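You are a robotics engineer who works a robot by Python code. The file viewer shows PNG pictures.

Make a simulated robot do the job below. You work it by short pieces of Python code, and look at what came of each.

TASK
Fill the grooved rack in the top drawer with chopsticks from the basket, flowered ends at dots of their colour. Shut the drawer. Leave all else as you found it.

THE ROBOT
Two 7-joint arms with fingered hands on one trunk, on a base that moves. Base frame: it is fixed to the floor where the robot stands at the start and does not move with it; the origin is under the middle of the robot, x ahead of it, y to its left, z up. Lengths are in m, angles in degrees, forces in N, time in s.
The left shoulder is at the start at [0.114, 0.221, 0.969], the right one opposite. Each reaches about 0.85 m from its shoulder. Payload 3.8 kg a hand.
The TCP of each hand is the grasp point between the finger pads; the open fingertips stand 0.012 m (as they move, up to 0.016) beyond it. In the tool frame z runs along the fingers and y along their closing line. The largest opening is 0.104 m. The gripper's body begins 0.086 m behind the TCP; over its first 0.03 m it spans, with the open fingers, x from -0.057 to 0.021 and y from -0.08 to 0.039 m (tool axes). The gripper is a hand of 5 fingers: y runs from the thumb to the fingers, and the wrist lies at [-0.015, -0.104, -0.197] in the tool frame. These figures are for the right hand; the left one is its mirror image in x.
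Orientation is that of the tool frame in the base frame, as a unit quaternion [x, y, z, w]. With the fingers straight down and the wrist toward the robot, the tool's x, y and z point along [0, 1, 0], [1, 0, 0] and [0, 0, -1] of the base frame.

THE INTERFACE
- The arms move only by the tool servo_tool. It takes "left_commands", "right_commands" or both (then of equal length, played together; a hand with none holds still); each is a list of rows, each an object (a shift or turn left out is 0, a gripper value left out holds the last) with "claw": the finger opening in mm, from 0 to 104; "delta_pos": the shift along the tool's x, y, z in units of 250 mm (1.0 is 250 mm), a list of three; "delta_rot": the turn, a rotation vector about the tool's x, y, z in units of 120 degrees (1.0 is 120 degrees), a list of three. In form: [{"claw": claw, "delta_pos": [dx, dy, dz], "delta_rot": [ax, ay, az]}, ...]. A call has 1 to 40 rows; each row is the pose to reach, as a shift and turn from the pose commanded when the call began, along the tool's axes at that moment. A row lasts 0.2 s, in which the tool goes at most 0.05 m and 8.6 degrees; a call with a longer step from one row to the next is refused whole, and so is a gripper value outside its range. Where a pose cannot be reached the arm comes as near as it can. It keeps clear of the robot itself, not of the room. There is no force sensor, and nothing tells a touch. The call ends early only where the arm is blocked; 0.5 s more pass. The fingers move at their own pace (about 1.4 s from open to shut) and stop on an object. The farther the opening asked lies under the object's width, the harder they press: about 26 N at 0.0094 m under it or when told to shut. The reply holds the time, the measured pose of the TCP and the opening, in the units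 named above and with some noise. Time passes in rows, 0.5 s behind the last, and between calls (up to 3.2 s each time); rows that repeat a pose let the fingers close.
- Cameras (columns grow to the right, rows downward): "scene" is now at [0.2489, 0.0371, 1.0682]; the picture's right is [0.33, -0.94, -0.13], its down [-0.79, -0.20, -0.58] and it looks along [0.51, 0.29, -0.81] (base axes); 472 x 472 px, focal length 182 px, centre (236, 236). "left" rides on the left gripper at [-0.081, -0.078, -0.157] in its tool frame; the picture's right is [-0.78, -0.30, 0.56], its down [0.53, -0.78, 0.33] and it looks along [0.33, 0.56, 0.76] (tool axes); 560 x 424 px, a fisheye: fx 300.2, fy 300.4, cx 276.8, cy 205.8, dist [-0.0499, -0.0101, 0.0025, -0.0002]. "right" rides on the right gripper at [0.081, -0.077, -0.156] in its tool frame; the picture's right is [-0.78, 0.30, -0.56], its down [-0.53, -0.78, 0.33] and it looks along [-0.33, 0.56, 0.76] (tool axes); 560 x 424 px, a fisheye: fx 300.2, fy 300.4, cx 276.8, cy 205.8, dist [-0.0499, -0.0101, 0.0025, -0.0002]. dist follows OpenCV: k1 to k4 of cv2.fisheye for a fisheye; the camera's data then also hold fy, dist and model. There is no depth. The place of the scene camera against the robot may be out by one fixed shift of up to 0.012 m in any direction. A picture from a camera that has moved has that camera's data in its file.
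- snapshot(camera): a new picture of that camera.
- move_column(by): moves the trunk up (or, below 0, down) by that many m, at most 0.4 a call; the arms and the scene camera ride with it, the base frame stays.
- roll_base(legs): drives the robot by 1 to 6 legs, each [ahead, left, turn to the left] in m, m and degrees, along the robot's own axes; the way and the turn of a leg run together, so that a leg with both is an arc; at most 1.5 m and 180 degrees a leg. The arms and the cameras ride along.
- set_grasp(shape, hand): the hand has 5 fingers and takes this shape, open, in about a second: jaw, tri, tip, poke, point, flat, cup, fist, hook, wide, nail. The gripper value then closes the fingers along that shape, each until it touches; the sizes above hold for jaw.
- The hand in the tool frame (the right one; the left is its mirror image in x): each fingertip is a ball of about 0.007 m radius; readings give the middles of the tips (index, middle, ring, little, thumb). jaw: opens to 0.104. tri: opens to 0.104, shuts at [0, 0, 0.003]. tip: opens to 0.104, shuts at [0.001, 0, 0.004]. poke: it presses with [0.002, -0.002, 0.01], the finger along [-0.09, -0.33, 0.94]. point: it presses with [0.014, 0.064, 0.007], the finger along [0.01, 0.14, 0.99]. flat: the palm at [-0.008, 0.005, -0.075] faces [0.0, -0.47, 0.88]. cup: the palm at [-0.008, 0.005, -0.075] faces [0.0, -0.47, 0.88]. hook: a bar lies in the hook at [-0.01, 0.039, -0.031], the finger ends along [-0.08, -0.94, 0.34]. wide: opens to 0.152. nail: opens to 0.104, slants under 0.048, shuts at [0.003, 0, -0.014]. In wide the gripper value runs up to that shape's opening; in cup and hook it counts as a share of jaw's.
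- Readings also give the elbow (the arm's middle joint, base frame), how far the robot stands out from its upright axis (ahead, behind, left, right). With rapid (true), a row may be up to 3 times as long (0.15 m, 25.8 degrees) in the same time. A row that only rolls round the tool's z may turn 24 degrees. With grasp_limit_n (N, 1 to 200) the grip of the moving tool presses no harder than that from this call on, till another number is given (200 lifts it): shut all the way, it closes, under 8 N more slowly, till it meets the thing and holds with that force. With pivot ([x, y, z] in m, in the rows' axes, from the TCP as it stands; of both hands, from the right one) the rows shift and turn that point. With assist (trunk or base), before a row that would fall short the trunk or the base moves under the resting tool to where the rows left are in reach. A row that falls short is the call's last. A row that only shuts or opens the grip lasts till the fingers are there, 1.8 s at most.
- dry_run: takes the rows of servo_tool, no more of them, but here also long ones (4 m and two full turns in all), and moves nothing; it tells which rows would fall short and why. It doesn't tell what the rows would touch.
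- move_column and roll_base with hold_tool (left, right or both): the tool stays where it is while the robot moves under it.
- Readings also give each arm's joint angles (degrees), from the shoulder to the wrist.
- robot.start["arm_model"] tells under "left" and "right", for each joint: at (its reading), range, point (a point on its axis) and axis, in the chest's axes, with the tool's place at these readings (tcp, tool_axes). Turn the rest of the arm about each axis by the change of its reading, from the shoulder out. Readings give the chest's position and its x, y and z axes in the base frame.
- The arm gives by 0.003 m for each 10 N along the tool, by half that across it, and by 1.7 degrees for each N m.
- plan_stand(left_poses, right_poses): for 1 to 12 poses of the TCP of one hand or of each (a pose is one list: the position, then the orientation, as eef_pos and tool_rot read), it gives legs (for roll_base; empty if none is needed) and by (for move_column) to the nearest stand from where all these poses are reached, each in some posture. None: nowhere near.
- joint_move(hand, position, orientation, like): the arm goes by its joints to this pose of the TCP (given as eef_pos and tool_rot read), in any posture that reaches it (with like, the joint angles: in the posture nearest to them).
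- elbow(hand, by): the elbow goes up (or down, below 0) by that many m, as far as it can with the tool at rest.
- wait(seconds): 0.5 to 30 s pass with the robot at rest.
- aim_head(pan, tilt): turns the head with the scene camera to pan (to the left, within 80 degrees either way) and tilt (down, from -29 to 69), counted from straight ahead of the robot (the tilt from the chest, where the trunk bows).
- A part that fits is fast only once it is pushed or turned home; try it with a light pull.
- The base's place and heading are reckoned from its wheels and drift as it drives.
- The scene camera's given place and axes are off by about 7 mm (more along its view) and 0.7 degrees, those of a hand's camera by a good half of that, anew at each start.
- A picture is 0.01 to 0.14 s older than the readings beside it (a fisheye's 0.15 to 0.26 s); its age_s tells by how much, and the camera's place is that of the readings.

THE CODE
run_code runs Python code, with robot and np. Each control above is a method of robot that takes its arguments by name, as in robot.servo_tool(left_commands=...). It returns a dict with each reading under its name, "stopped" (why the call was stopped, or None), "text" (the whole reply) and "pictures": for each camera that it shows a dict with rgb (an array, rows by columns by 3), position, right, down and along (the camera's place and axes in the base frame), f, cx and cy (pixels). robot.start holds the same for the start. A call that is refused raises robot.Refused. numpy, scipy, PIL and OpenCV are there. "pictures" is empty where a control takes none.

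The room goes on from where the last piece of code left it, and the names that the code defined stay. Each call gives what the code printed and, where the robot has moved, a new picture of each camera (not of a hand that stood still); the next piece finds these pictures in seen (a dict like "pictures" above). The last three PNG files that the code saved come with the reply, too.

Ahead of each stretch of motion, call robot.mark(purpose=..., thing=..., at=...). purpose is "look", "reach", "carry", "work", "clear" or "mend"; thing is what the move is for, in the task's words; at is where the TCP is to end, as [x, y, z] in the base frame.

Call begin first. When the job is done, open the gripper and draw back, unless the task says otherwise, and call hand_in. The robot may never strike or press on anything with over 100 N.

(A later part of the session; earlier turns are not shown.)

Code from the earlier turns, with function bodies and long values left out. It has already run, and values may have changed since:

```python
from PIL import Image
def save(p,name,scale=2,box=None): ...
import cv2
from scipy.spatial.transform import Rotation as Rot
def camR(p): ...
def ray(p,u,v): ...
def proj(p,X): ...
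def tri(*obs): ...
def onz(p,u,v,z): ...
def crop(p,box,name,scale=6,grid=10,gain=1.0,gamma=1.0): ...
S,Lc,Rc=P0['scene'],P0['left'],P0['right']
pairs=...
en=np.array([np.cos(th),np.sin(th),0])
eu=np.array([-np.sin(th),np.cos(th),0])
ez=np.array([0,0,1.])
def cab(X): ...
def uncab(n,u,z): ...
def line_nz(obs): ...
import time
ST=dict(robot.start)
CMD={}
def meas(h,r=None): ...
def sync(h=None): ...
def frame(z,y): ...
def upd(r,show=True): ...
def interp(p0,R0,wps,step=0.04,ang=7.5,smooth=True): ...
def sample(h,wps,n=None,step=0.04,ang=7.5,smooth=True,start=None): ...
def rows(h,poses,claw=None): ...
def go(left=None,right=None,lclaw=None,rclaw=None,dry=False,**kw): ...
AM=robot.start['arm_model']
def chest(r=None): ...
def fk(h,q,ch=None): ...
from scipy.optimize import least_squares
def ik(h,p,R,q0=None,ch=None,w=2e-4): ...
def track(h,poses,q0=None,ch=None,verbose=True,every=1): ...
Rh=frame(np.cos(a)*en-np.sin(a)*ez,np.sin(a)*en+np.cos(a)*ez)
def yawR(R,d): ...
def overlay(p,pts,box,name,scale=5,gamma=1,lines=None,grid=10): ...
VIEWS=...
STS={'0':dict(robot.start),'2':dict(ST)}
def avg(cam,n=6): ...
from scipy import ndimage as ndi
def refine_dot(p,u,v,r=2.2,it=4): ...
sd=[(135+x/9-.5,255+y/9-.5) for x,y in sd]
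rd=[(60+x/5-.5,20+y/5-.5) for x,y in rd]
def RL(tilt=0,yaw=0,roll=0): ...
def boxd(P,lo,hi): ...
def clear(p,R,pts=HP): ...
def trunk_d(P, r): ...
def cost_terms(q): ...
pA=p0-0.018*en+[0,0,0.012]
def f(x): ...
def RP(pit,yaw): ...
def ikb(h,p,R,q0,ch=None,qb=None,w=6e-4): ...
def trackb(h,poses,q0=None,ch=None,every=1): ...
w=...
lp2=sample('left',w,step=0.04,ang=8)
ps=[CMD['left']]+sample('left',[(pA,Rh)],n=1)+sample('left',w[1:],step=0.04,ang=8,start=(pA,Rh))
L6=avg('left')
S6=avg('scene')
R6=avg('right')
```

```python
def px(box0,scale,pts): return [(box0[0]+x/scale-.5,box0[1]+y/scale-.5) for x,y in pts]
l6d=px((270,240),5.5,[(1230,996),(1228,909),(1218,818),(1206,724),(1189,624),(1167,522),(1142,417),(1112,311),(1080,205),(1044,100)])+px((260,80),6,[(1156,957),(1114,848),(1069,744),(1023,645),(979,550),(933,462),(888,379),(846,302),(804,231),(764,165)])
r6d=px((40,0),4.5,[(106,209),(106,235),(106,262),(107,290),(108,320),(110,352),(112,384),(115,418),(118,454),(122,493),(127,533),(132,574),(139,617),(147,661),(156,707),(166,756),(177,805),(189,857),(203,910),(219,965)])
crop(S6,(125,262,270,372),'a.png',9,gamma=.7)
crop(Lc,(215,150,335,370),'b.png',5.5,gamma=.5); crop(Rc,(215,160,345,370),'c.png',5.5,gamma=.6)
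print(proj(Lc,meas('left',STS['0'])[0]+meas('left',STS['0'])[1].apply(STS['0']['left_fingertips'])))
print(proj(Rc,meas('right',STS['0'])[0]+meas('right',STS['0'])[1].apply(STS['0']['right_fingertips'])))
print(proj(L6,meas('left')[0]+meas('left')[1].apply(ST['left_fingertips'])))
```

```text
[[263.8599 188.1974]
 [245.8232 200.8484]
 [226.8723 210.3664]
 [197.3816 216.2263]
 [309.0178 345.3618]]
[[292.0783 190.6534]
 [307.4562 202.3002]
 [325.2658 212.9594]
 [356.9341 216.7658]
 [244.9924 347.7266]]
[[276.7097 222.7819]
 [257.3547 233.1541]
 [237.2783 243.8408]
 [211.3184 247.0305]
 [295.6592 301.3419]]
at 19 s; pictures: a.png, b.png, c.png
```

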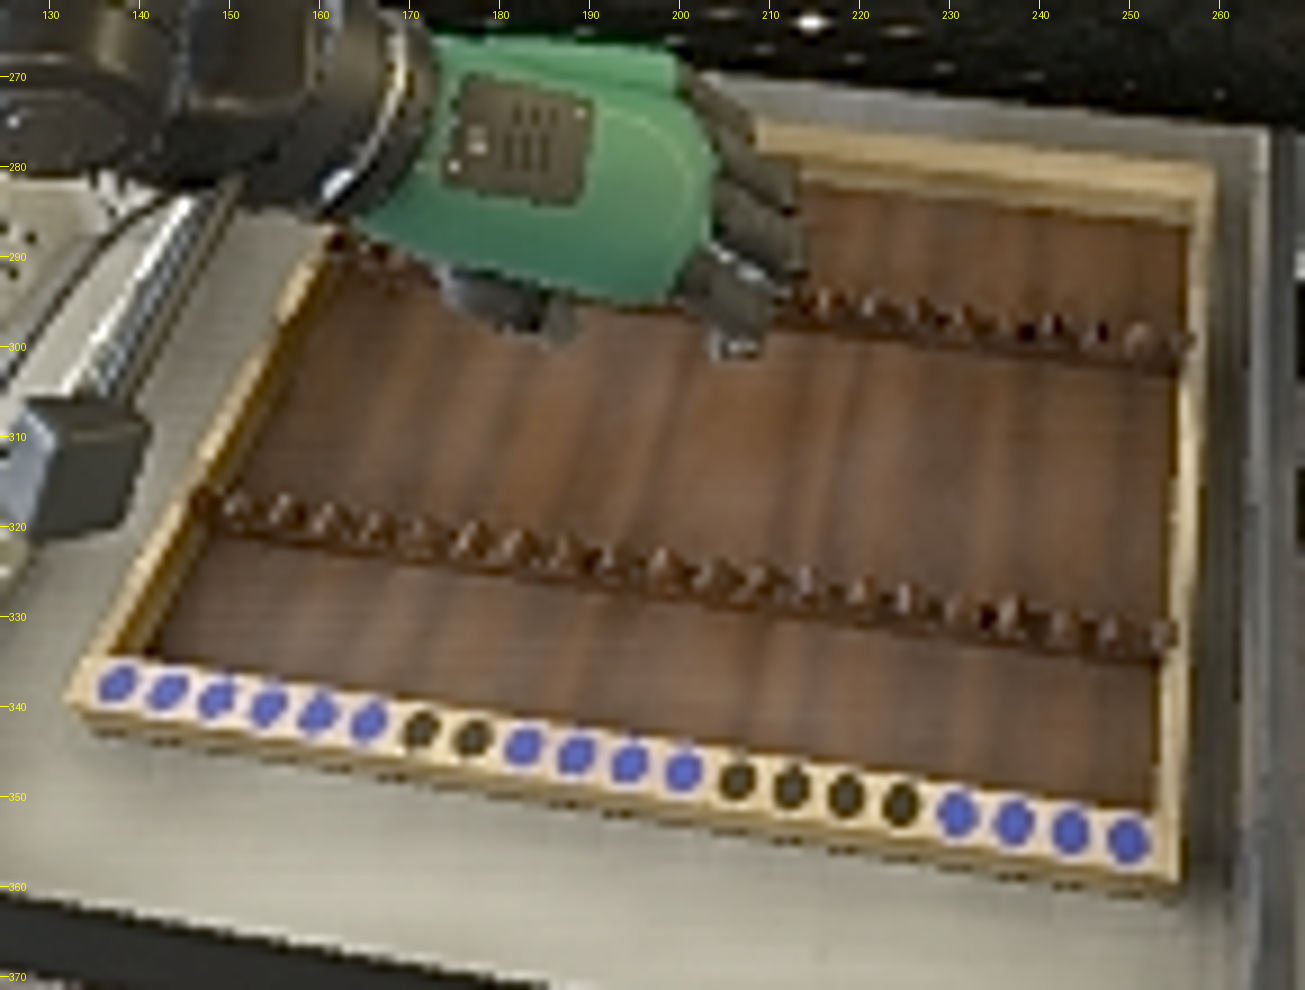

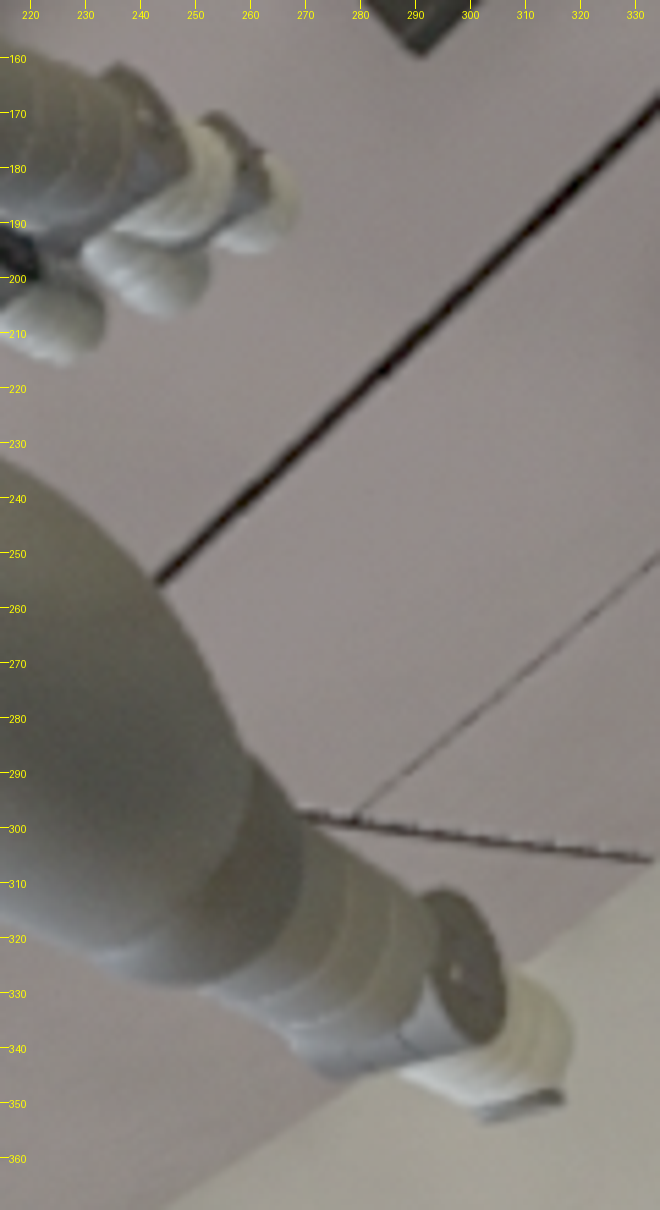

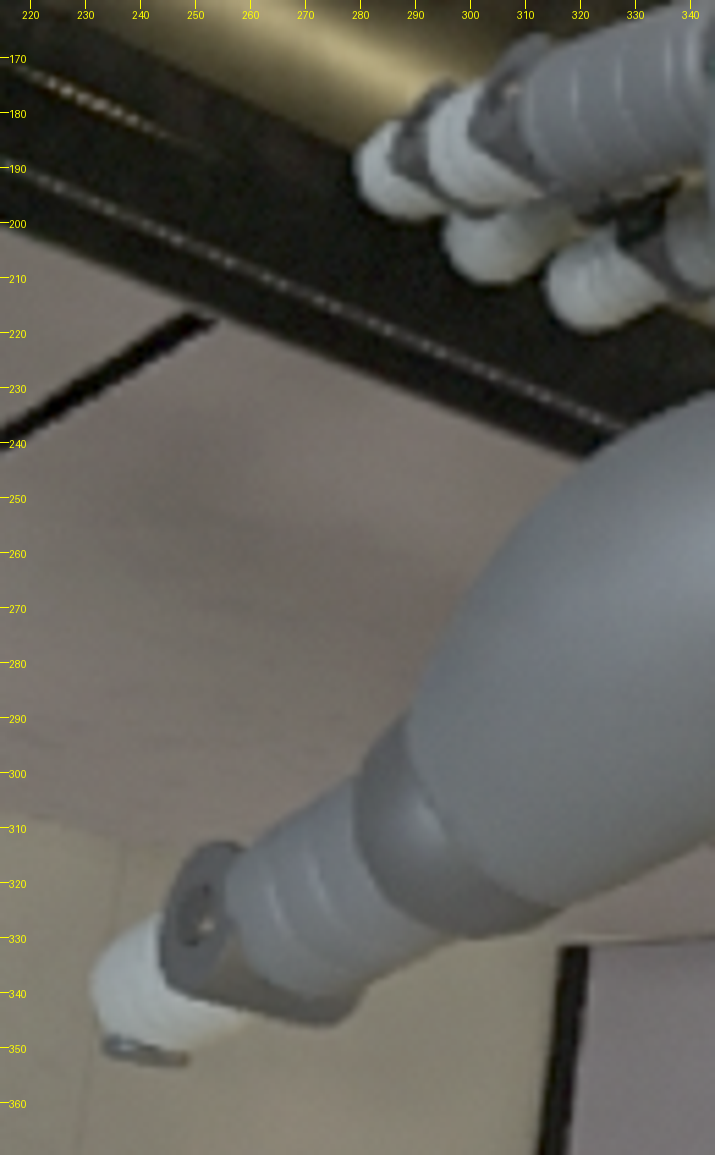

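```python
s6d=px((125,262),9,[(118,684),(168,692),(217,699),(268,707),(318,714),(370,722),(421,730),(472,738),(524,746),(577,755),(630,763),(684,771),(738,780),(792,788),(847,796),(901,805),(958,814),(1014,823),(1071,832),(1128,841)])
OBS=[]  # (view, point name, u, v, sigma)
def add(nm,sig=0.6,**vs):
    for v,uv in vs.items(): OBS.append((v,nm,uv[0],uv[1],sig))
for i in range(20):
    add(('dot',i),0.35,S6=s6d[i],R6=r6d[i]); add(('dot',i),0.35 if i else 2,L6=l6d[i]); add(('dot4',i),0.35,S4=sd[i],R4=rd[i])
add('hRfb',S0=(188.3,215),L0=(381.5,73),L2=(391.5,237.5),R2=(169.7,84),R0=(25,171),L3=(367.5,207),S1=(208.2,286.2))
add('hLfb',S0=(136,214),L0=(291,160),L3=(190,311.5),S1=(171.8,282))
add('hRrt',S0=(190.5,203.7),L0=(361,58.7),L2=(383.5,219),R0=(37.5,143))
add('d1br',0.8,S0=(285.1,234.3),L0=(472,32.5),R0=(197,249.5))
add('d3br',0.8,S0=(275.1,293.9),L0=(479.5,166),R0=(143.5,284),R4=(156,267.5))
add('d3bl',0.8,S0=(161.5,283.9),L0=(333,306))
add('d2br',0.8,S0=(278.3,265.9),L0=(478.5,104),R0=(164.5,269))
r4e=[(287,58),(287,63.3),(298.5,76.5),(298.5,85.5),(308,92),(310,99),(315.3,106.3)]
for i,(a_,b_) in enumerate(pairs[:10]):
    add(('e',i),0.6,S0=a_,R0=b_)
    if i<7: add(('e',i),0.8,R4=r4e[i])
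add(('e',10),0.8,R0=(338,105),R4=(325,119.5))
add('rackFR',0.8,R6=(240,177.5),S6=(259.3,280.3))
add('rackNR',0.8,L6=(386.3,93.7),S6=(255.6,358.8),R6=(87,226.5))
TIPOBS=[('L0','left',STS['0'],0,259.5,186.3),('L0','left',STS['0'],1,243.5,197.7),('L0','left',STS['0'],2,224.5,206.5),('L0','left',STS['0'],4,307,339.5),
 ('R0','right',STS['0'],0,288.5,190),('R0','right',STS['0'],1,304.3,202),('R0','right',STS['0'],2,322.7,210.7),('R0','right',STS['0'],4,242.3,340),
 ('L2','left',STS['2'],0,273.8,221.7),('L2','left',STS['2'],1,255.8,233.3),('L2','left',STS['2'],4,290.5,290),('L6','left',STS['6'],0,272.5,218.7),('L6','left',STS['6'],4,292.5,294),
 ('R2','left',STS['2'],4,138,54),('R2','left',STS['2'],0,161,38.5),('R6','left',STS['6'],0,128,58.5),('S6','left',STS['6'],0,205.7,298.3),('S6','left',STS['6'],4,186,297),('S0','right',STS['0'],4,284.2,203)]
CAL={'scene':np.zeros(6),'left':np.zeros(6),'right':np.zeros(6)}
def corr(cam,p,c=None):
    c=CAL[cam] if c is None else c; R=camR(p); U,_,Vt=np.linalg.svd(R); R=U@Vt; Rn=R@cv2.Rodrigues(c[3:6].copy())[0]
    q=dict(p); q.update(position=np.array(p['position'])+R@c[:3],right=Rn[:,0],down=Rn[:,1],along=Rn[:,2]); return q
def bundle():
    names=sorted({o[1] for o in OBS if not(isinstance(o[1],tuple) and o[1][0] in('dot','dot4'))},key=str)
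    X0=np.array([tri(*[(VIEWS[v][1],u,w) for v,n,u,w,s in OBS if n==nm])[0] for nm in names])
    vs=sorted({o[0] for o in OBS}|{o[0] for o in TIPOBS})
    def unpack(x):
        return {k:x[6*i:6*i+6] for i,k in enumerate(['scene','left','right'])},x[18:26],x[26:26+6*len(vs)].reshape(-1,6),x[26+6*len(vs):].reshape(-1,3)
    def f(x,det=False):
        C,rk,dv,X=unpack(x); Pt=dict(zip(names,X))
        e=np.array([np.sin(rk[3]),-np.cos(rk[3]),0]); nn=np.array([np.cos(rk[6]),np.sin(rk[6]),0])
        for i in range(20): Pt[('dot',i)]=rk[:3]+e*rk[4]*i; Pt[('dot4',i)]=Pt[('dot',i)]+nn*rk[5]
        cams={v:corr(VIEWS[v][0],VIEWS[v][1],C[VIEWS[v][0]]+dv[i]) for i,v in enumerate(vs)}
        out=[];D_=[]
        for v in vs:
            ob=[o for o in OBS if o[0]==v]
            if ob:
                d=np.atleast_2d(proj(cams[v],np.array([Pt[o[1]] for o in ob])))-np.array([o[2:4] for o in ob]); out.append((d/np.array([o[4] for o in ob])[:,None]).ravel()); D_+=[(o[0],o[1],k) for o,k in zip(ob,d)]
        for v,h,st,i,u,w in TIPOBS:
            p,R=meas(h,st); t=np.array(st[h+'_fingertips'][i])+[0,0,rk[7]]; d=proj(cams[v],p+R.apply(t))-[u,w]; out.append(d/(1.3 if v[0].lower()==h[0] else 1.2)); D_.append((v,('tip',h,i),d))
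        out+= [C['scene']/np.r_[[.009]*3,[np.radians(.6)]*3],C['left']/np.r_[[.003]*3,[np.radians(.35)]*3],C['right']/np.r_[[.003]*3,[np.radians(.35)]*3],(dv/np.r_[[.0006]*3,[np.radians(.12)]*3]).ravel(),[rk[7]/0.002,(rk[6]-rk[3])/0.03]]
        return D_ if det else np.concatenate(out)
    x0=np.r_[np.zeros(18),uncab(-0.213,0.146,0.672),np.radians(12),0.0207,0.08,np.radians(12),0,np.zeros(6*len(vs)),X0.ravel()]
    s=least_squares(f,x0,loss='soft_l1',f_scale=1.5,x_scale=0.001,max_nfev=30)
    C,rk,dv,X=unpack(s.x)
    for k in C: CAL[k]=C[k].copy(); print(k,C[k][:3]*1000,np.degrees(C[k][3:]))
    print('rack',rk[:3],np.degrees(rk[3]),rk[4],rk[5],np.degrees(rk[6]),'tipz',rk[7],'cost',s.cost)
    for v,n,d in f(s.x,True):
        if np.linalg.norm(d)>1.3: print(v,n,np.round(d,1))
    return rk,dict(zip(names,X)),dict(zip(vs,dv))
t0=time.time(); rk,PT,DV=bundle(); print(time.time()-t0)
for k,v in PT.items(): print(k,v,cab(v))
for k,v in DV.items(): print(k,np.round(v[:3]*1000,1),np.round(np.degrees(v[3:]),2))
```

```text
scene [ -1.4471   6.2652 -12.2376] [ 0.0237  0.6526 -0.1926]
left [ 4.0813  4.0397 -3.874 ] [ 0.2561 -0.0922 -0.4368]
right [ 1.3634  1.9128 -8.0093] [ 0.2057 -0.1856  0.0591]
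rack [0.2543 0.4524 0.6862] 11.774871468219784 0.020170746290704786 0.08179488380118097 12.969840029347802 tipz 0.0013421685472471052 cost 49.88465952213011
L0 ('tip', 'left', 0) [ 1.1 -1.3]
L0 ('tip', 'left', 4) [-3.7 -1.1]
R0 ('tip', 'right', 2) [-1.   1.2]
R0 ('tip', 'right', 4) [1.4 0.2]
L6 ('tip', 'left', 0) [1.4 0. ]
L6 ('tip', 'left', 4) [-1.9  1.3]
R6 ('tip', 'left', 0) [-2.8  1.7]
S6 ('tip', 'left', 0) [-0.8  1.1]
32.10193204879761
('e', 0) [0.5482 0.1648 0.9544] [ 0.0008 -0.214   0.9544]
('e', 1) [0.5431 0.1534 0.955 ] [-0.0067 -0.2241  0.955 ]
('e', 10) [0.5743 0.0792 0.9507] [ 0.0085 -0.3032  0.9507]
('e', 2) [0.558  0.1394 0.951 ] [ 0.0051 -0.241   0.951 ]
('e', 3) [0.5461 0.119  0.9554] [-0.0108 -0.2584  0.9554]
('e', 4) [0.5654 0.117  0.951 ] [ 0.0076 -0.2643  0.951 ]
('e', 5) [0.5639 0.1068 0.9507] [ 0.004  -0.2741  0.9507]
('e', 6) [0.5664 0.0963 0.9508] [ 0.0043 -0.2849  0.9508]
('e', 7) [0.6144 0.1767 0.9433] [ 0.068  -0.2162  0.9433]
('e', 8) [0.5723 0.1322 0.9575] [ 0.0175 -0.251   0.9575]
('e', 9) [0.5702 0.1032 0.9583] [ 0.0094 -0.2788  0.9583]
d1br [0.5691 0.0503 0.6231] [-0.0026 -0.3304  0.6231]
d2br [0.5705 0.0546 0.4057] [-0.0004 -0.3265  0.4057]
d3bl [0.4362 0.7035 0.0776] [0.0032 0.3362 0.0776]
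d3br [0.5689 0.0521 0.0824] [-0.0025 -0.3286  0.0824]
hLfb [0.4535 0.4389 0.7401] [-0.0349  0.0738  0.7401]
hRfb [0.4842 0.2918 0.74  ] [-0.0355 -0.0765  0.74  ]
hRrt [0.5161 0.2985 0.7485] [-0.0029 -0.0766  0.7485]
rackFR [0.6192 0.1207 0.6863] [ 0.061  -0.2719  0.6863]
rackNR [0.3279 0.0579 0.6854] [-0.237  -0.2728  0.6854]
L0 [-0.4 -0.2  0.2] [-0.05  0.04  0.21]
L2 [ 0.9  0.5 -0.4] [-0.06  0.15  0.  ]
L3 [-0.1 -0.5 -0. ] [ 0.05 -0.01 -0.01]
L6 [-0.1  0.3  0.1] [ 0.1  -0.29 -0.45]
R0 [ 0.3  0.1 -0.1] [ 0.03 -0.02  0.05]
R2 [-0.  -0.1 -0. ] [ 0.03 -0.    0.  ]
R4 [0.3 0.1 0. ] [-0.02  0.07 -0.08]
R6 [-0.5 -0.1 -0.1] [-0.02 -0.08  0.03]
S0 [-0.1  0.   0.2] [ 0.05 -0.   -0.03]
S1 [0.1 0.  0. ] [-0.01  0.04 -0.01]
S4 [-0.1 -0.  -0. ] [ 0.02 -0.03  0.03]
S6 [ 0.1  0.  -0.2] [-0.06  0.02  0.01]
at 19 s; pictures: none, as the robot has not moved
```

```python
robot.mark(purpose="reach",thing="chopstick in the basket",at=list(uncab(0.05,-0.26,1.02)))
r=upd(robot.elbow(hand='left',by=-0.27)); print(r['text'][:200])
r=upd(robot.set_grasp(shape='nail',hand='left')); print(ST['left_fingertips'],ST['left_finger_gap'])
pH=uncab(0.05,-0.265,1.025)
w=[(uncab(-0.125,-0.13,0.93),RL(12,5)),(uncab(-0.06,-0.21,1.01),RL(10,2)),(pH,RL(8))]
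lp2=sample('left',w); d=go(left=lp2,dry=True); track('left',lp2,every=2)
```

```text
t 21.6 stopped None
  left [0.373, 0.2652, 0.8498] [0.976, 0.175, 0.128, -0.021] gap 0.0413 q [-28.4, 116.2, -7.7, 125.9, -44.1, 4.7, 99.2] elb [0.1288, 0.485, 1.286]
  right [0.4384, -0.0574, 0.9718] [0.342, 0.94, -0.001, 0.001] gap 0.1038 q [86.8, 53.6, -86.4, 121.0, -108.5, 54.8, -158.8] elb [0.2351, -0.435, 1.1748]
clock: 21.6
left_eef_pos: [0.373, 0.2652, 0.8498]
left_tool_rot: [0.976, 0.175, 0.128, -0.021]
left_finger_gap: 0.0413
left_shape: jaw
left_fingertips: [[-0.0058, 0.0276, 0.0039], [0.011, 0.029, 0.003
t 22.4 stopped None
  left [0.3731, 0.2653, 0.8498] [0.976, 0.174, 0.128, -0.022] gap 0.0988 q [-28.3, 116.3, -7.8, 125.9, -43.9, 4.6, 99.0] elb [0.1288, 0.485, 1.286]
  right [0.4386, -0.0575, 0.9718] [0.342, 0.94, -0.001, 0.001] gap 0.1038 q [86.8, 53.6, -86.4, 121.1, -108.5, 54.8, -158.8] elb [0.2351, -0.435, 1.1748]
[[-0.0004, 0.0581, 0.0031], [0.009, -0.0031, -0.0425], [0.0245, -0.0083, -0.0513], [0.0372, -0.0095, -0.0568], [-0.0003, -0.0593, 0.0019]] 0.0988
every row is in reach
left fingertips at the last pose, as now bent (base frame): [[0.619, 0.069, 1.023], [0.609, 0.129, 1.07], [0.622, 0.137, 1.081], [0.633, 0.14, 1.088], [0.595, 0.183, 1.024]]
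0 [-25. 122.  -5. 127. -37.   8.  99.] 0.0 0.0 elb [0.1351 0.4719 1.3156]
2 [-24. 130.   5. 124. -26.  16. 101.] 0.0 0.0 elb [0.1524 0.4433 1.3519]
4 [-27. 142.  15. 115. -10.  23.  98.] 0.0 0.0 elb [0.1819 0.3967 1.3837]
6 [-40. 143.  31.  98. -20.  33. 109.] 0.0 0.0 elb [0.2243 0.3843 1.3539]
8 [-64. 145.  59.  73. -39.  50. 117.] 0.0007 0.8 elb [0.2775 0.3681 1.2763]
at 22 s; pictures: scene, left
```

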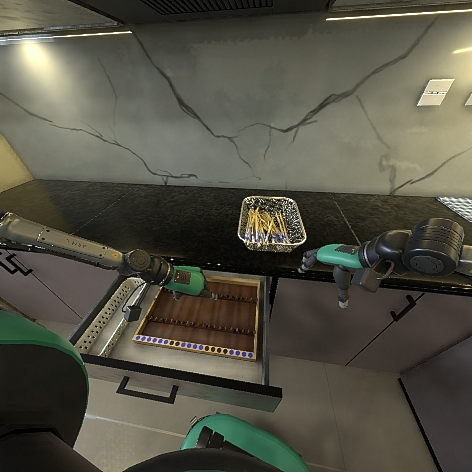

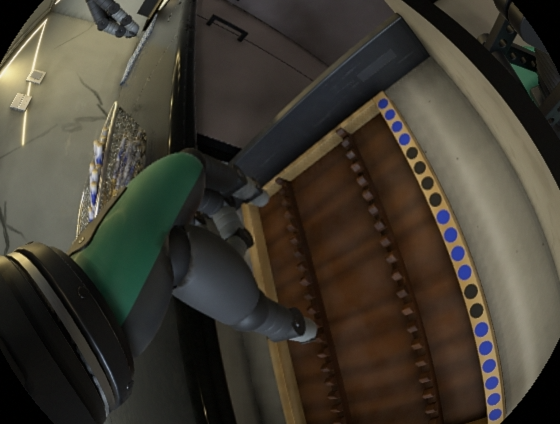

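```python
L7=avg('left',4); VIEWS['L7']=('left',L7); STS['7']=dict(ST)
def swivel_solutions(h,p,R,ch=None,seeds=None):
    out=[]
    for q2 in (20,35,50,65,80,95):
        rg=np.array(AM[h]['range']); Rt=R.as_matrix()
        def f(q):
            pp,RR,_=fk(h,q,ch); return np.r_[(pp-p)*30,3*cv2.Rodrigues(Rt.T@RR)[0].ravel(),(q[1]-q2)*0.01]
        s=least_squares(f,[20,q2,-10,100,60,-70,-40],bounds=(rg[:,0]+1,rg[:,1]-1),max_nfev=60)
        out.append((s.x,s.cost))
    return out
qn=np.array(ST['left_joint angles'])
for tgt,Rt_ in [(uncab(-0.08,-0.2,1.03),RL(8)),(pH,RL(8))]:
    for q,c in swivel_solutions('left',tgt,Rt_):
        P=np.array([cab(fk('left',qn+(q-qn)*s)[0]) for s in np.linspace(0,1,9)])
        cl=min(min(clear(fk('left',qn+(q-qn)*s)[0],Rot.from_matrix(fk('left',qn+(q-qn)*s)[1])).values()) for s in np.linspace(0,1,9))
        print(np.round(q),round(c,5),'elb z',round(fk('left',q)[2][3][2],3),'clear',cl,'path',np.round(P[[2,4,6]],2).tolist())
```

```text
[  39.   20.   -5.  111.   62. -111.  -44.] 0.0 elb z 0.988 clear 0.047 path [[0.02, -0.03, 0.98], [0.05, 0.04, 0.99], [0.01, -0.04, 0.96]]
[ 42.  35. -15. 111.  74. -98. -38.] 0.0 elb z 1.023 clear 0.045 path [[0.01, -0.04, 0.96], [0.05, 0.03, 0.98], [0.01, -0.05, 0.96]]
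[ 51.  50. -31. 111.  86. -84. -36.] 0.0 elb z 1.079 clear 0.044 path [[-0.0, -0.04, 0.95], [0.04, 0.01, 0.97], [0.01, -0.06, 0.96]]
[ 87.  65. -77. 111. 104. -62. -38.] 0.0 elb z 1.187 clear 0.042 path [[-0.02, -0.02, 0.93], [0.02, 0.01, 0.95], [-0.0, -0.08, 0.96]]
[ 99.  66. -90. 112. 108. -58. -39.] 0.01018 elb z 1.21 clear 0.043 path [[-0.03, -0.02, 0.93], [0.01, -0.0, 0.95], [-0.01, -0.09, 0.96]]
[ 99.  66. -90. 112. 108. -57. -39.] 0.04233 elb z 1.209 clear 0.043 path [[-0.03, -0.02, 0.93], [0.01, -0.0, 0.95], [-0.01, -0.09, 0.96]]
[ 64.  20. -27.  71.  66. -92. -53.] 0.0 elb z 1.08 clear 0.039 path [[0.06, 0.04, 0.97], [0.11, 0.13, 0.96], [0.11, -0.01, 0.92]]
[ 81.  35. -62.  71.  95. -73. -50.] 0.0 elb z 1.151 clear 0.017 path [[0.03, 0.04, 0.93], [0.09, 0.09, 0.91], [0.1, -0.06, 0.9]]
[ 97.  39. -90.  72. 114. -61. -53.] 0.00666 elb z 1.21 clear -0.008 path [[0.01, 0.04, 0.91], [0.06, 0.05, 0.87], [0.08, -0.1, 0.89]]
[ 97.  39. -90.  73. 114. -61. -53.] 0.03463 elb z 1.21 clear -0.008 path [[0.01, 0.04, 0.91], [0.06, 0.05, 0.88], [0.08, -0.1, 0.89]]
[ 97.  39. -90.  73. 114. -60. -53.] 0.08446 elb z 1.209 clear -0.008 path [[0.01, 0.04, 0.91], [0.06, 0.05, 0.88], [0.08, -0.1, 0.89]]
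[ 97.  40. -90.  74. 114. -59. -52.] 0.15616 elb z 1.209 clear -0.007 path [[0.01, 0.04, 0.91], [0.06, 0.05, 0.88], [0.08, -0.1, 0.89]]
at 22 s; pictures: none, as the robot has not moved
```

```python
tgt=uncab(-0.08,-0.2,1.03)
robot.mark(purpose="reach",thing="chopstick in the basket",at=list(pH))
r=upd(robot.joint_move(hand='left',position=list(tgt),orientation=list(RL(8).as_quat()),like=[42,35,-15,111,74,-98,-38]))
CMD['left']=(tgt,RL(8))
L8=avg('left',3); VIEWS['L8']=('left',L8); STS['8']=dict(ST)
if not r['stopped']:
    pH=uncab(0.04,-0.262,1.015)
    go(left=sample('left',[(pH,RL(5))],step=0.035),lclaw=16)
    print(ST['left_fingertips'])
    Image.fromarray(L8['rgb']).resize((1120,848),Image.LANCZOS).save('a.png')
```

```text
t 25.8 stopped None
  left [0.4671, 0.1613, 1.0289] [0.992, 0.103, 0.072, -0.009] gap 0.1034 q [49.0, 48.2, -28.4, 111.4, 84.2, -85.9, -36.1] elb [0.1941, 0.4257, 1.0719]
  right [0.4386, -0.0575, 0.9717] [0.342, 0.94, -0.001, 0.001] gap 0.1038 q [86.3, 53.5, -86.0, 121.0, -108.7, 55.0, -158.9] elb [0.2312, -0.4388, 1.1715]
t 27.1 stopped None
  left [0.5987, 0.1251, 1.0169] [0.994, 0.103, 0.041, -0.004] gap 0.0315 q [67.9, 26.3, -38.4, 70.6, 77.6, -86.9, -50.2] elb [0.2884, 0.3351, 1.1001]
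  right [0.4404, -0.058, 0.9729] [0.342, 0.94, -0.001, 0.001] gap 0.1038 q [86.3, 53.5, -86.0, 121.0, -108.7, 55.0, -158.9] elb [0.2312, -0.4388, 1.1715]
  err left [ 2.1012 -0.9418  1.9   ] 0.33
[[-0.0015, 0.0178, -0.0132], [0.0094, -0.0043, -0.047], [0.0243, -0.007, -0.0562], [0.037, -0.0085, -0.0621], [-0.0027, -0.0195, -0.0152]]
at 27 s; pictures: scene, left, a.png
```

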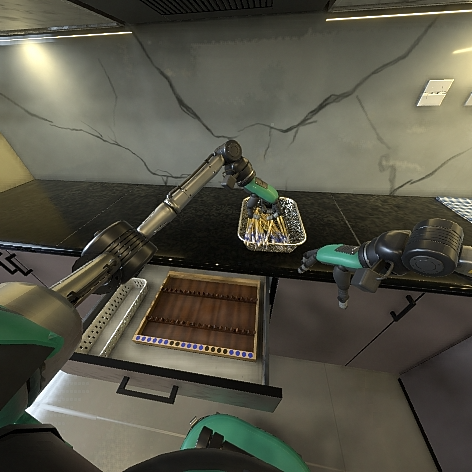

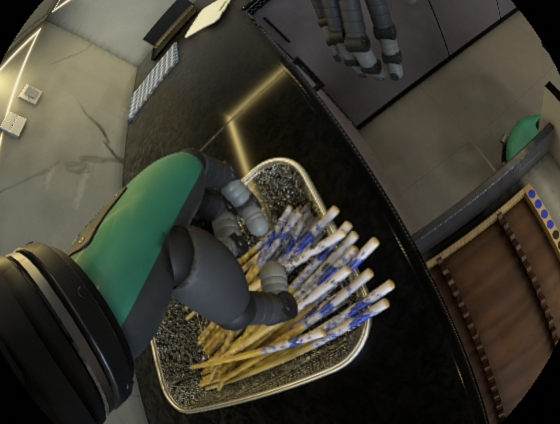

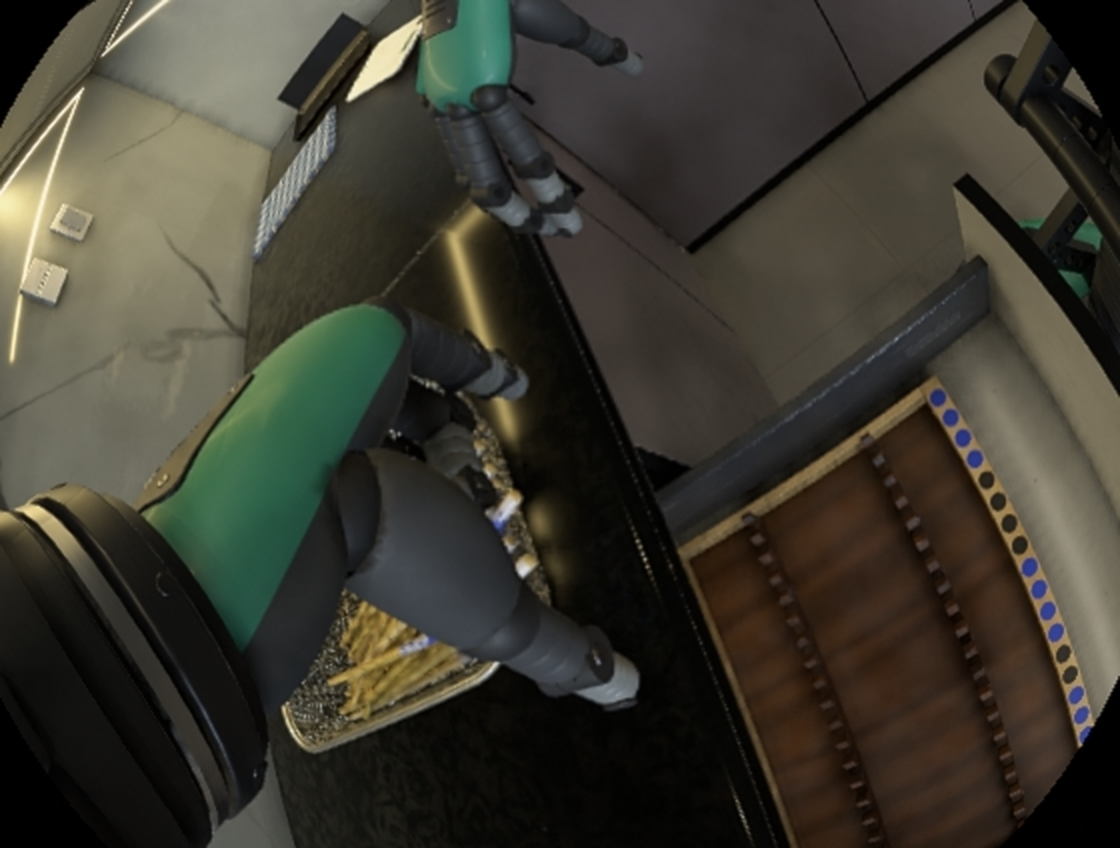

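```python
def state():
    r=robot.snapshot(camera='left'); 
    return r
r=state(); print(r['text'])
L9=avg('left');S9=avg('scene');R9=avg('right'); VIEWS.update(S9=('scene',S9),R9=('right',R9),L9=('left',L9))
crop(L9,(225,150,405,350),'a.png',6,gamma=.8); crop(L9,(140,280,400,424),'b.png',5,gamma=.8); crop(R9,(270,0,440,185),'c.png',6.5,gamma=.8)
```

```text
taken
at 27 s; pictures: a.png, b.png, c.png
```

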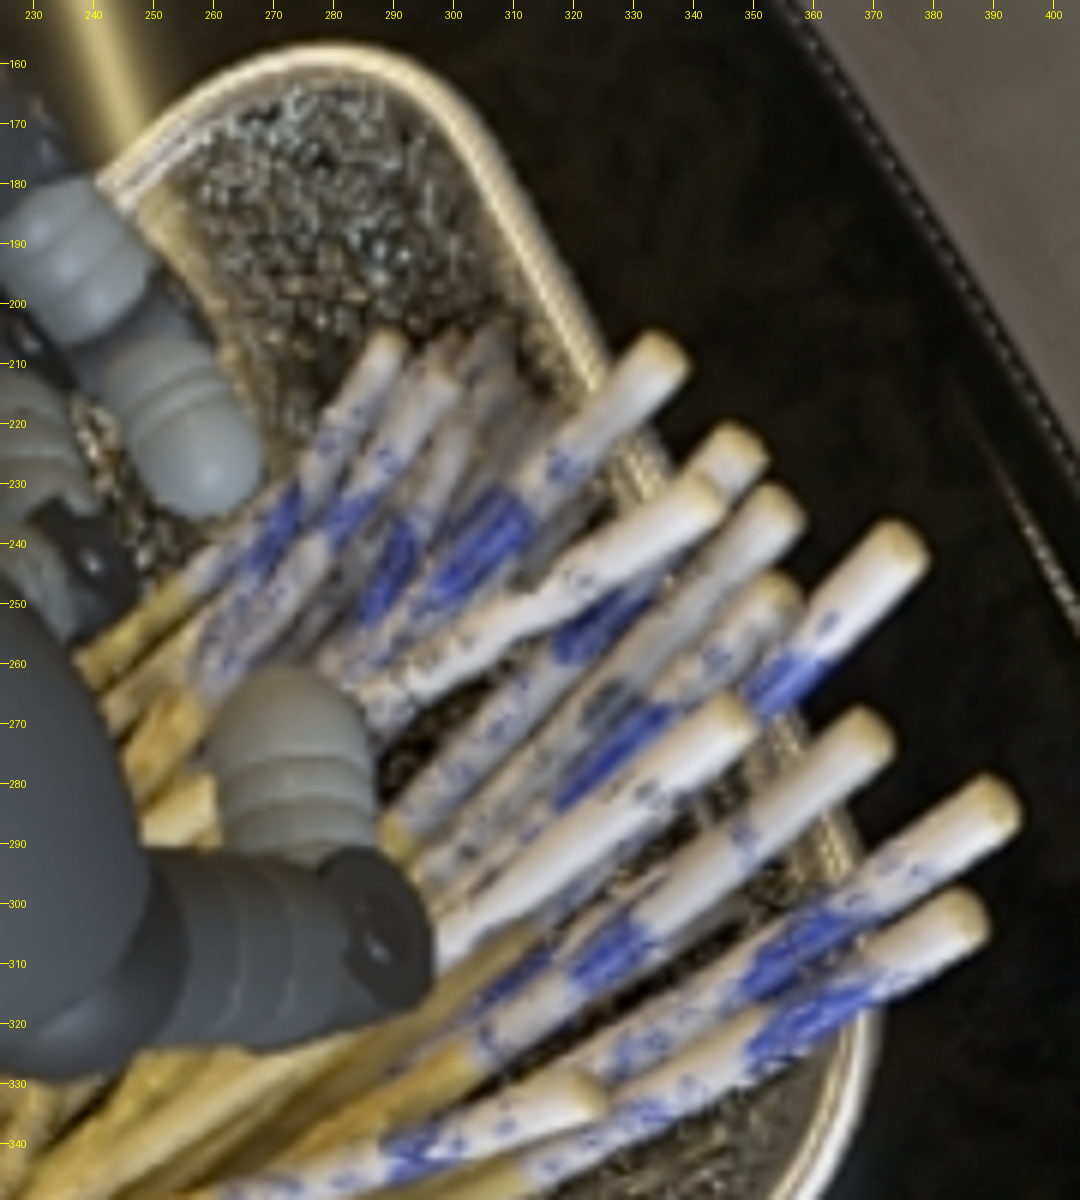

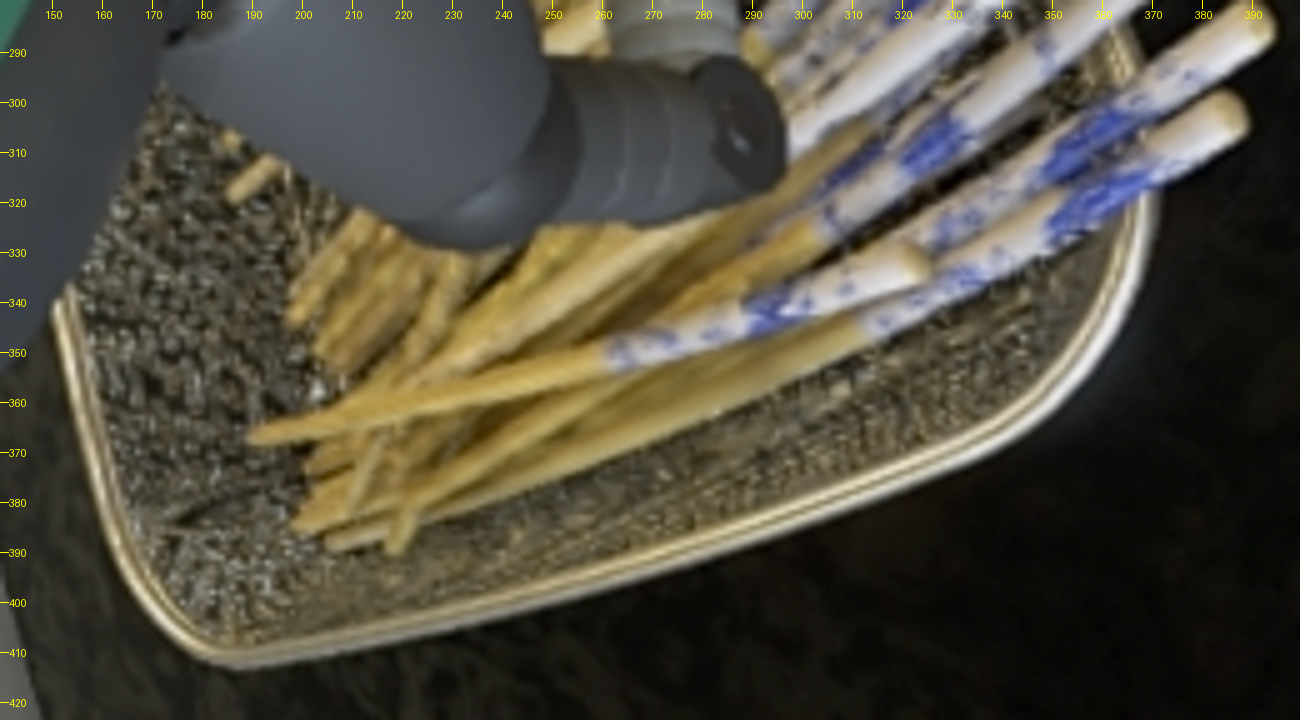

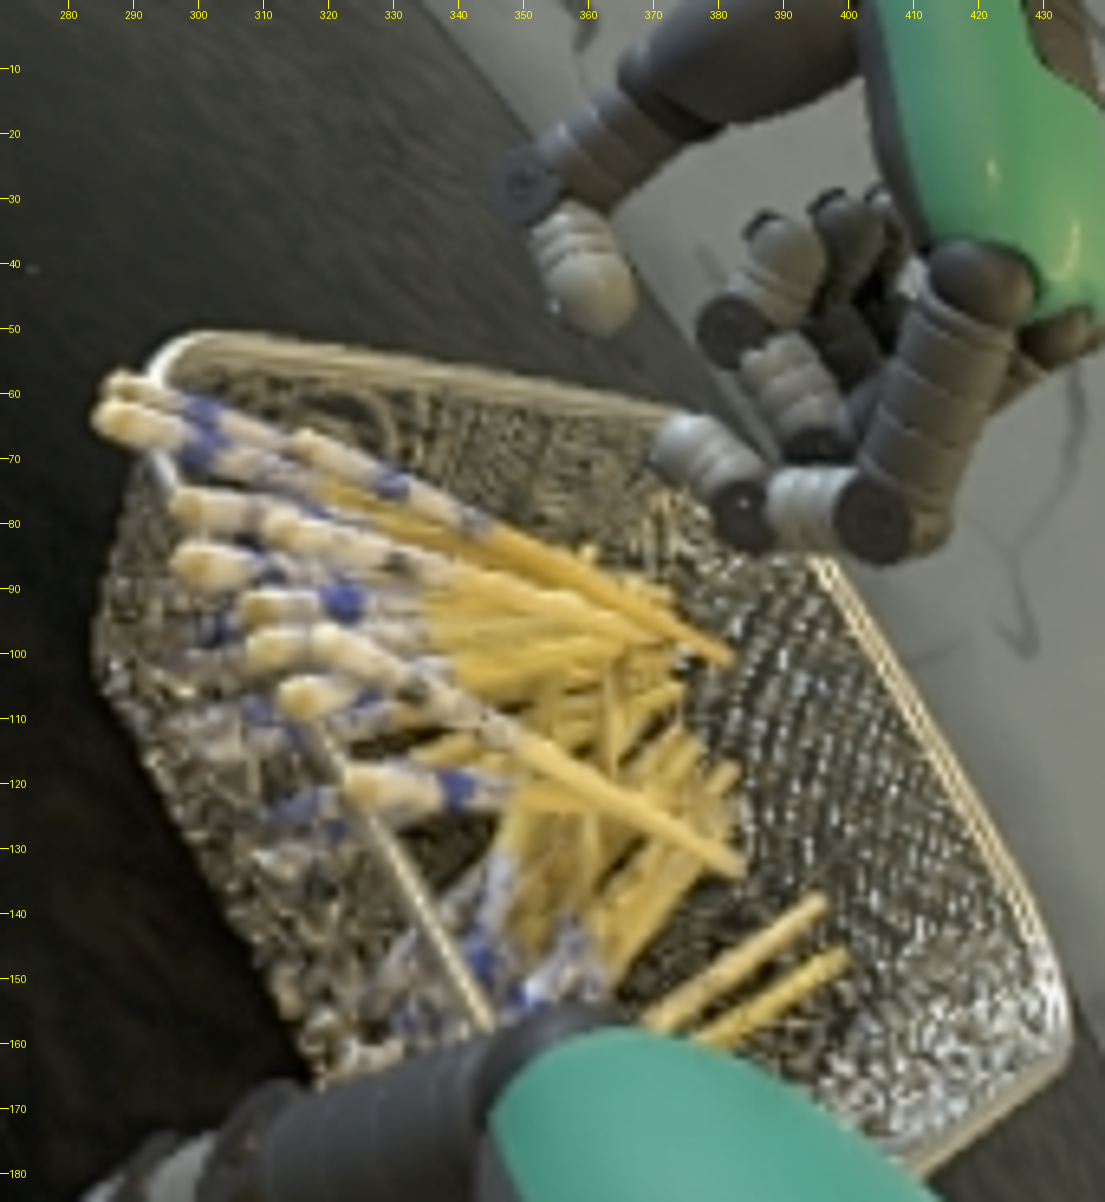

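```python
r=upd(robot.wait(seconds=0.5)); print(ST['left_fingertips']); STS['9']=dict(ST)
L9=avg('left');R9=avg('right'); VIEWS.update(R9=('right',R9),L9=('left',L9))
def samp(p,X,img=None):
    uv=np.atleast_2d(proj(p,X.reshape(-1,3))).astype(np.float32).reshape(X.shape[:-1]+(2,))
    return cv2.remap(p['rgb'] if img is None else img,uv[...,0],uv[...,1],cv2.INTER_CUBIC,borderMode=cv2.BORDER_CONSTANT)
def dotpos(i): return rk[:3]+np.array([np.sin(rk[3]),-np.cos(rk[3]),0])*rk[4]*i
COL='BBBBBBKKBBBBKKKKBBBB'
def find_dots(cam,p,idx=range(20)):
    q=corr(cam,p); out={}
    g=np.arange(-0.016,0.01601,0.0005); A,B=np.meshgrid(g,g)
    for i in idx:
        c=dotpos(i); uv=proj(q,c)
        if not(8<uv[0]<p['rgb'].shape[1]-8 and 8<uv[1]<p['rgb'].shape[0]-8): continue
        im=samp(q,c+A[...,None]*en+B[...,None]*eu).astype(float); red=im[...,0]
        best=None
        k=np.hypot(A,B); ker=(k<0.0065)/np.sum(k<0.0065)-((k>0.0082)&(k<0.0105))/np.sum((k>0.0082)&(k<0.0105))
        sc=ndi.correlate(red,ker,mode='nearest'); sc[k>0.006]=1e9
        j=np.unravel_index(np.argmin(sc),sc.shape)
        if sc[j]>-15: continue
        m=np.clip(sc[j]*0.85-sc,0,None); a,b=(m*A).sum()/m.sum(),(m*B).sum()/m.sum()
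        out[i]=tuple(proj(q,c+a*en+b*eu))
    return out
OBS[:]=[o for o in OBS if not(o[0] in('L6','R6') and o[1][0]=='dot')]
for v,idx in(('L6',range(1,20)),('L7',range(20)),('L8',range(4,20)),('L9',range(16,20)),('R6',range(20)),('R9',range(20))):
    dd=find_dots(*VIEWS[v],idx); q=corr(*VIEWS[v])
    print(v,len(dd),np.round([np.array(dd[i])-proj(q,dotpos(i)) for i in list(dd)[::3]],1).tolist())
    for i,uv in dd.items(): add(('dot',i),0.35,**{v:uv})
l9e={10:(336,208),6:(348.5,223.5),9:(341.5,231),5:(355,233.5),4:(355,248),3:(375,240),8:(347.5,268.5),2:(370,271),1:(391,282.5),0:(386,301.5),7:(323,331.5)}
overlay(corr('left',L9),[PT[('e',i)] for i in range(11)]+list(meas('left')[0]+meas('left')[1].apply(np.array(ST['left_fingertips'])[[0,4]])),(225,150,405,350),'a.png',6,.8)
overlay(corr('right',R9),[PT[('e',i)] for i in range(11)]+list(meas('left')[0]+meas('left')[1].apply(np.array(ST['left_fingertips'])[[0,4]])),(270,0,440,150),'b.png',7,.8)
```

```text
t 27.9 stopped None
  left [0.5981, 0.1242, 1.0162] [0.994, 0.104, 0.043, -0.004] gap 0.0159 q [67.8, 26.4, -38.4, 70.8, 77.6, -86.8, -50.2] elb [0.2854, 0.3351, 1.0981]
  right [0.4408, -0.0584, 0.9725] [0.342, 0.94, -0.001, 0.001] gap 0.1038 q [86.2, 53.5, -86.0, 121.0, -108.7, 55.0, -158.9] elb [0.2312, -0.4388, 1.1715]
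[[-0.003, 0.0142, -0.014], [0.0092, -0.0039, -0.0477], [0.0243, -0.007, -0.0562], [0.0358, -0.0078, -0.0612], [-0.0023, -0.0161, -0.0147]]
L6 19 [[0.2, 2.6], [0.6, 2.1], [1.1, 1.6], [1.5, 1.2], [1.9, 1.3], [2.2, 1.3], [2.4, 1.6]]
L7 19 [[0.2, -2.5], [-0.3, -2.4], [-0.7, -2.3], [-1.2, -2.3], [-1.6, -2.2], [-1.9, -2.1], [-2.3, -1.8]]
L8 16 [[-2.5, -0.1], [-2.3, -0.4], [-1.9, -0.9], [-1.5, -1.2], [-1.1, -1.6], [-0.8, -1.9]]
L9 4 [[-0.7, -2.2], [-0.7, -2.1]]
R6 20 [[0.2, 0.1], [0.4, 0.1], [0.4, 0.1], [0.4, 0.2], [0.4, 0.2], [0.5, 0.3], [0.5, 0.2]]
R9 20 [[0.2, 0.1], [0.4, -0.0], [0.4, 0.0], [0.4, 0.1], [0.4, 0.1], [0.5, 0.1], [0.4, 0.1]]
at 28 s; pictures: scene, left, a.png, b.png
```

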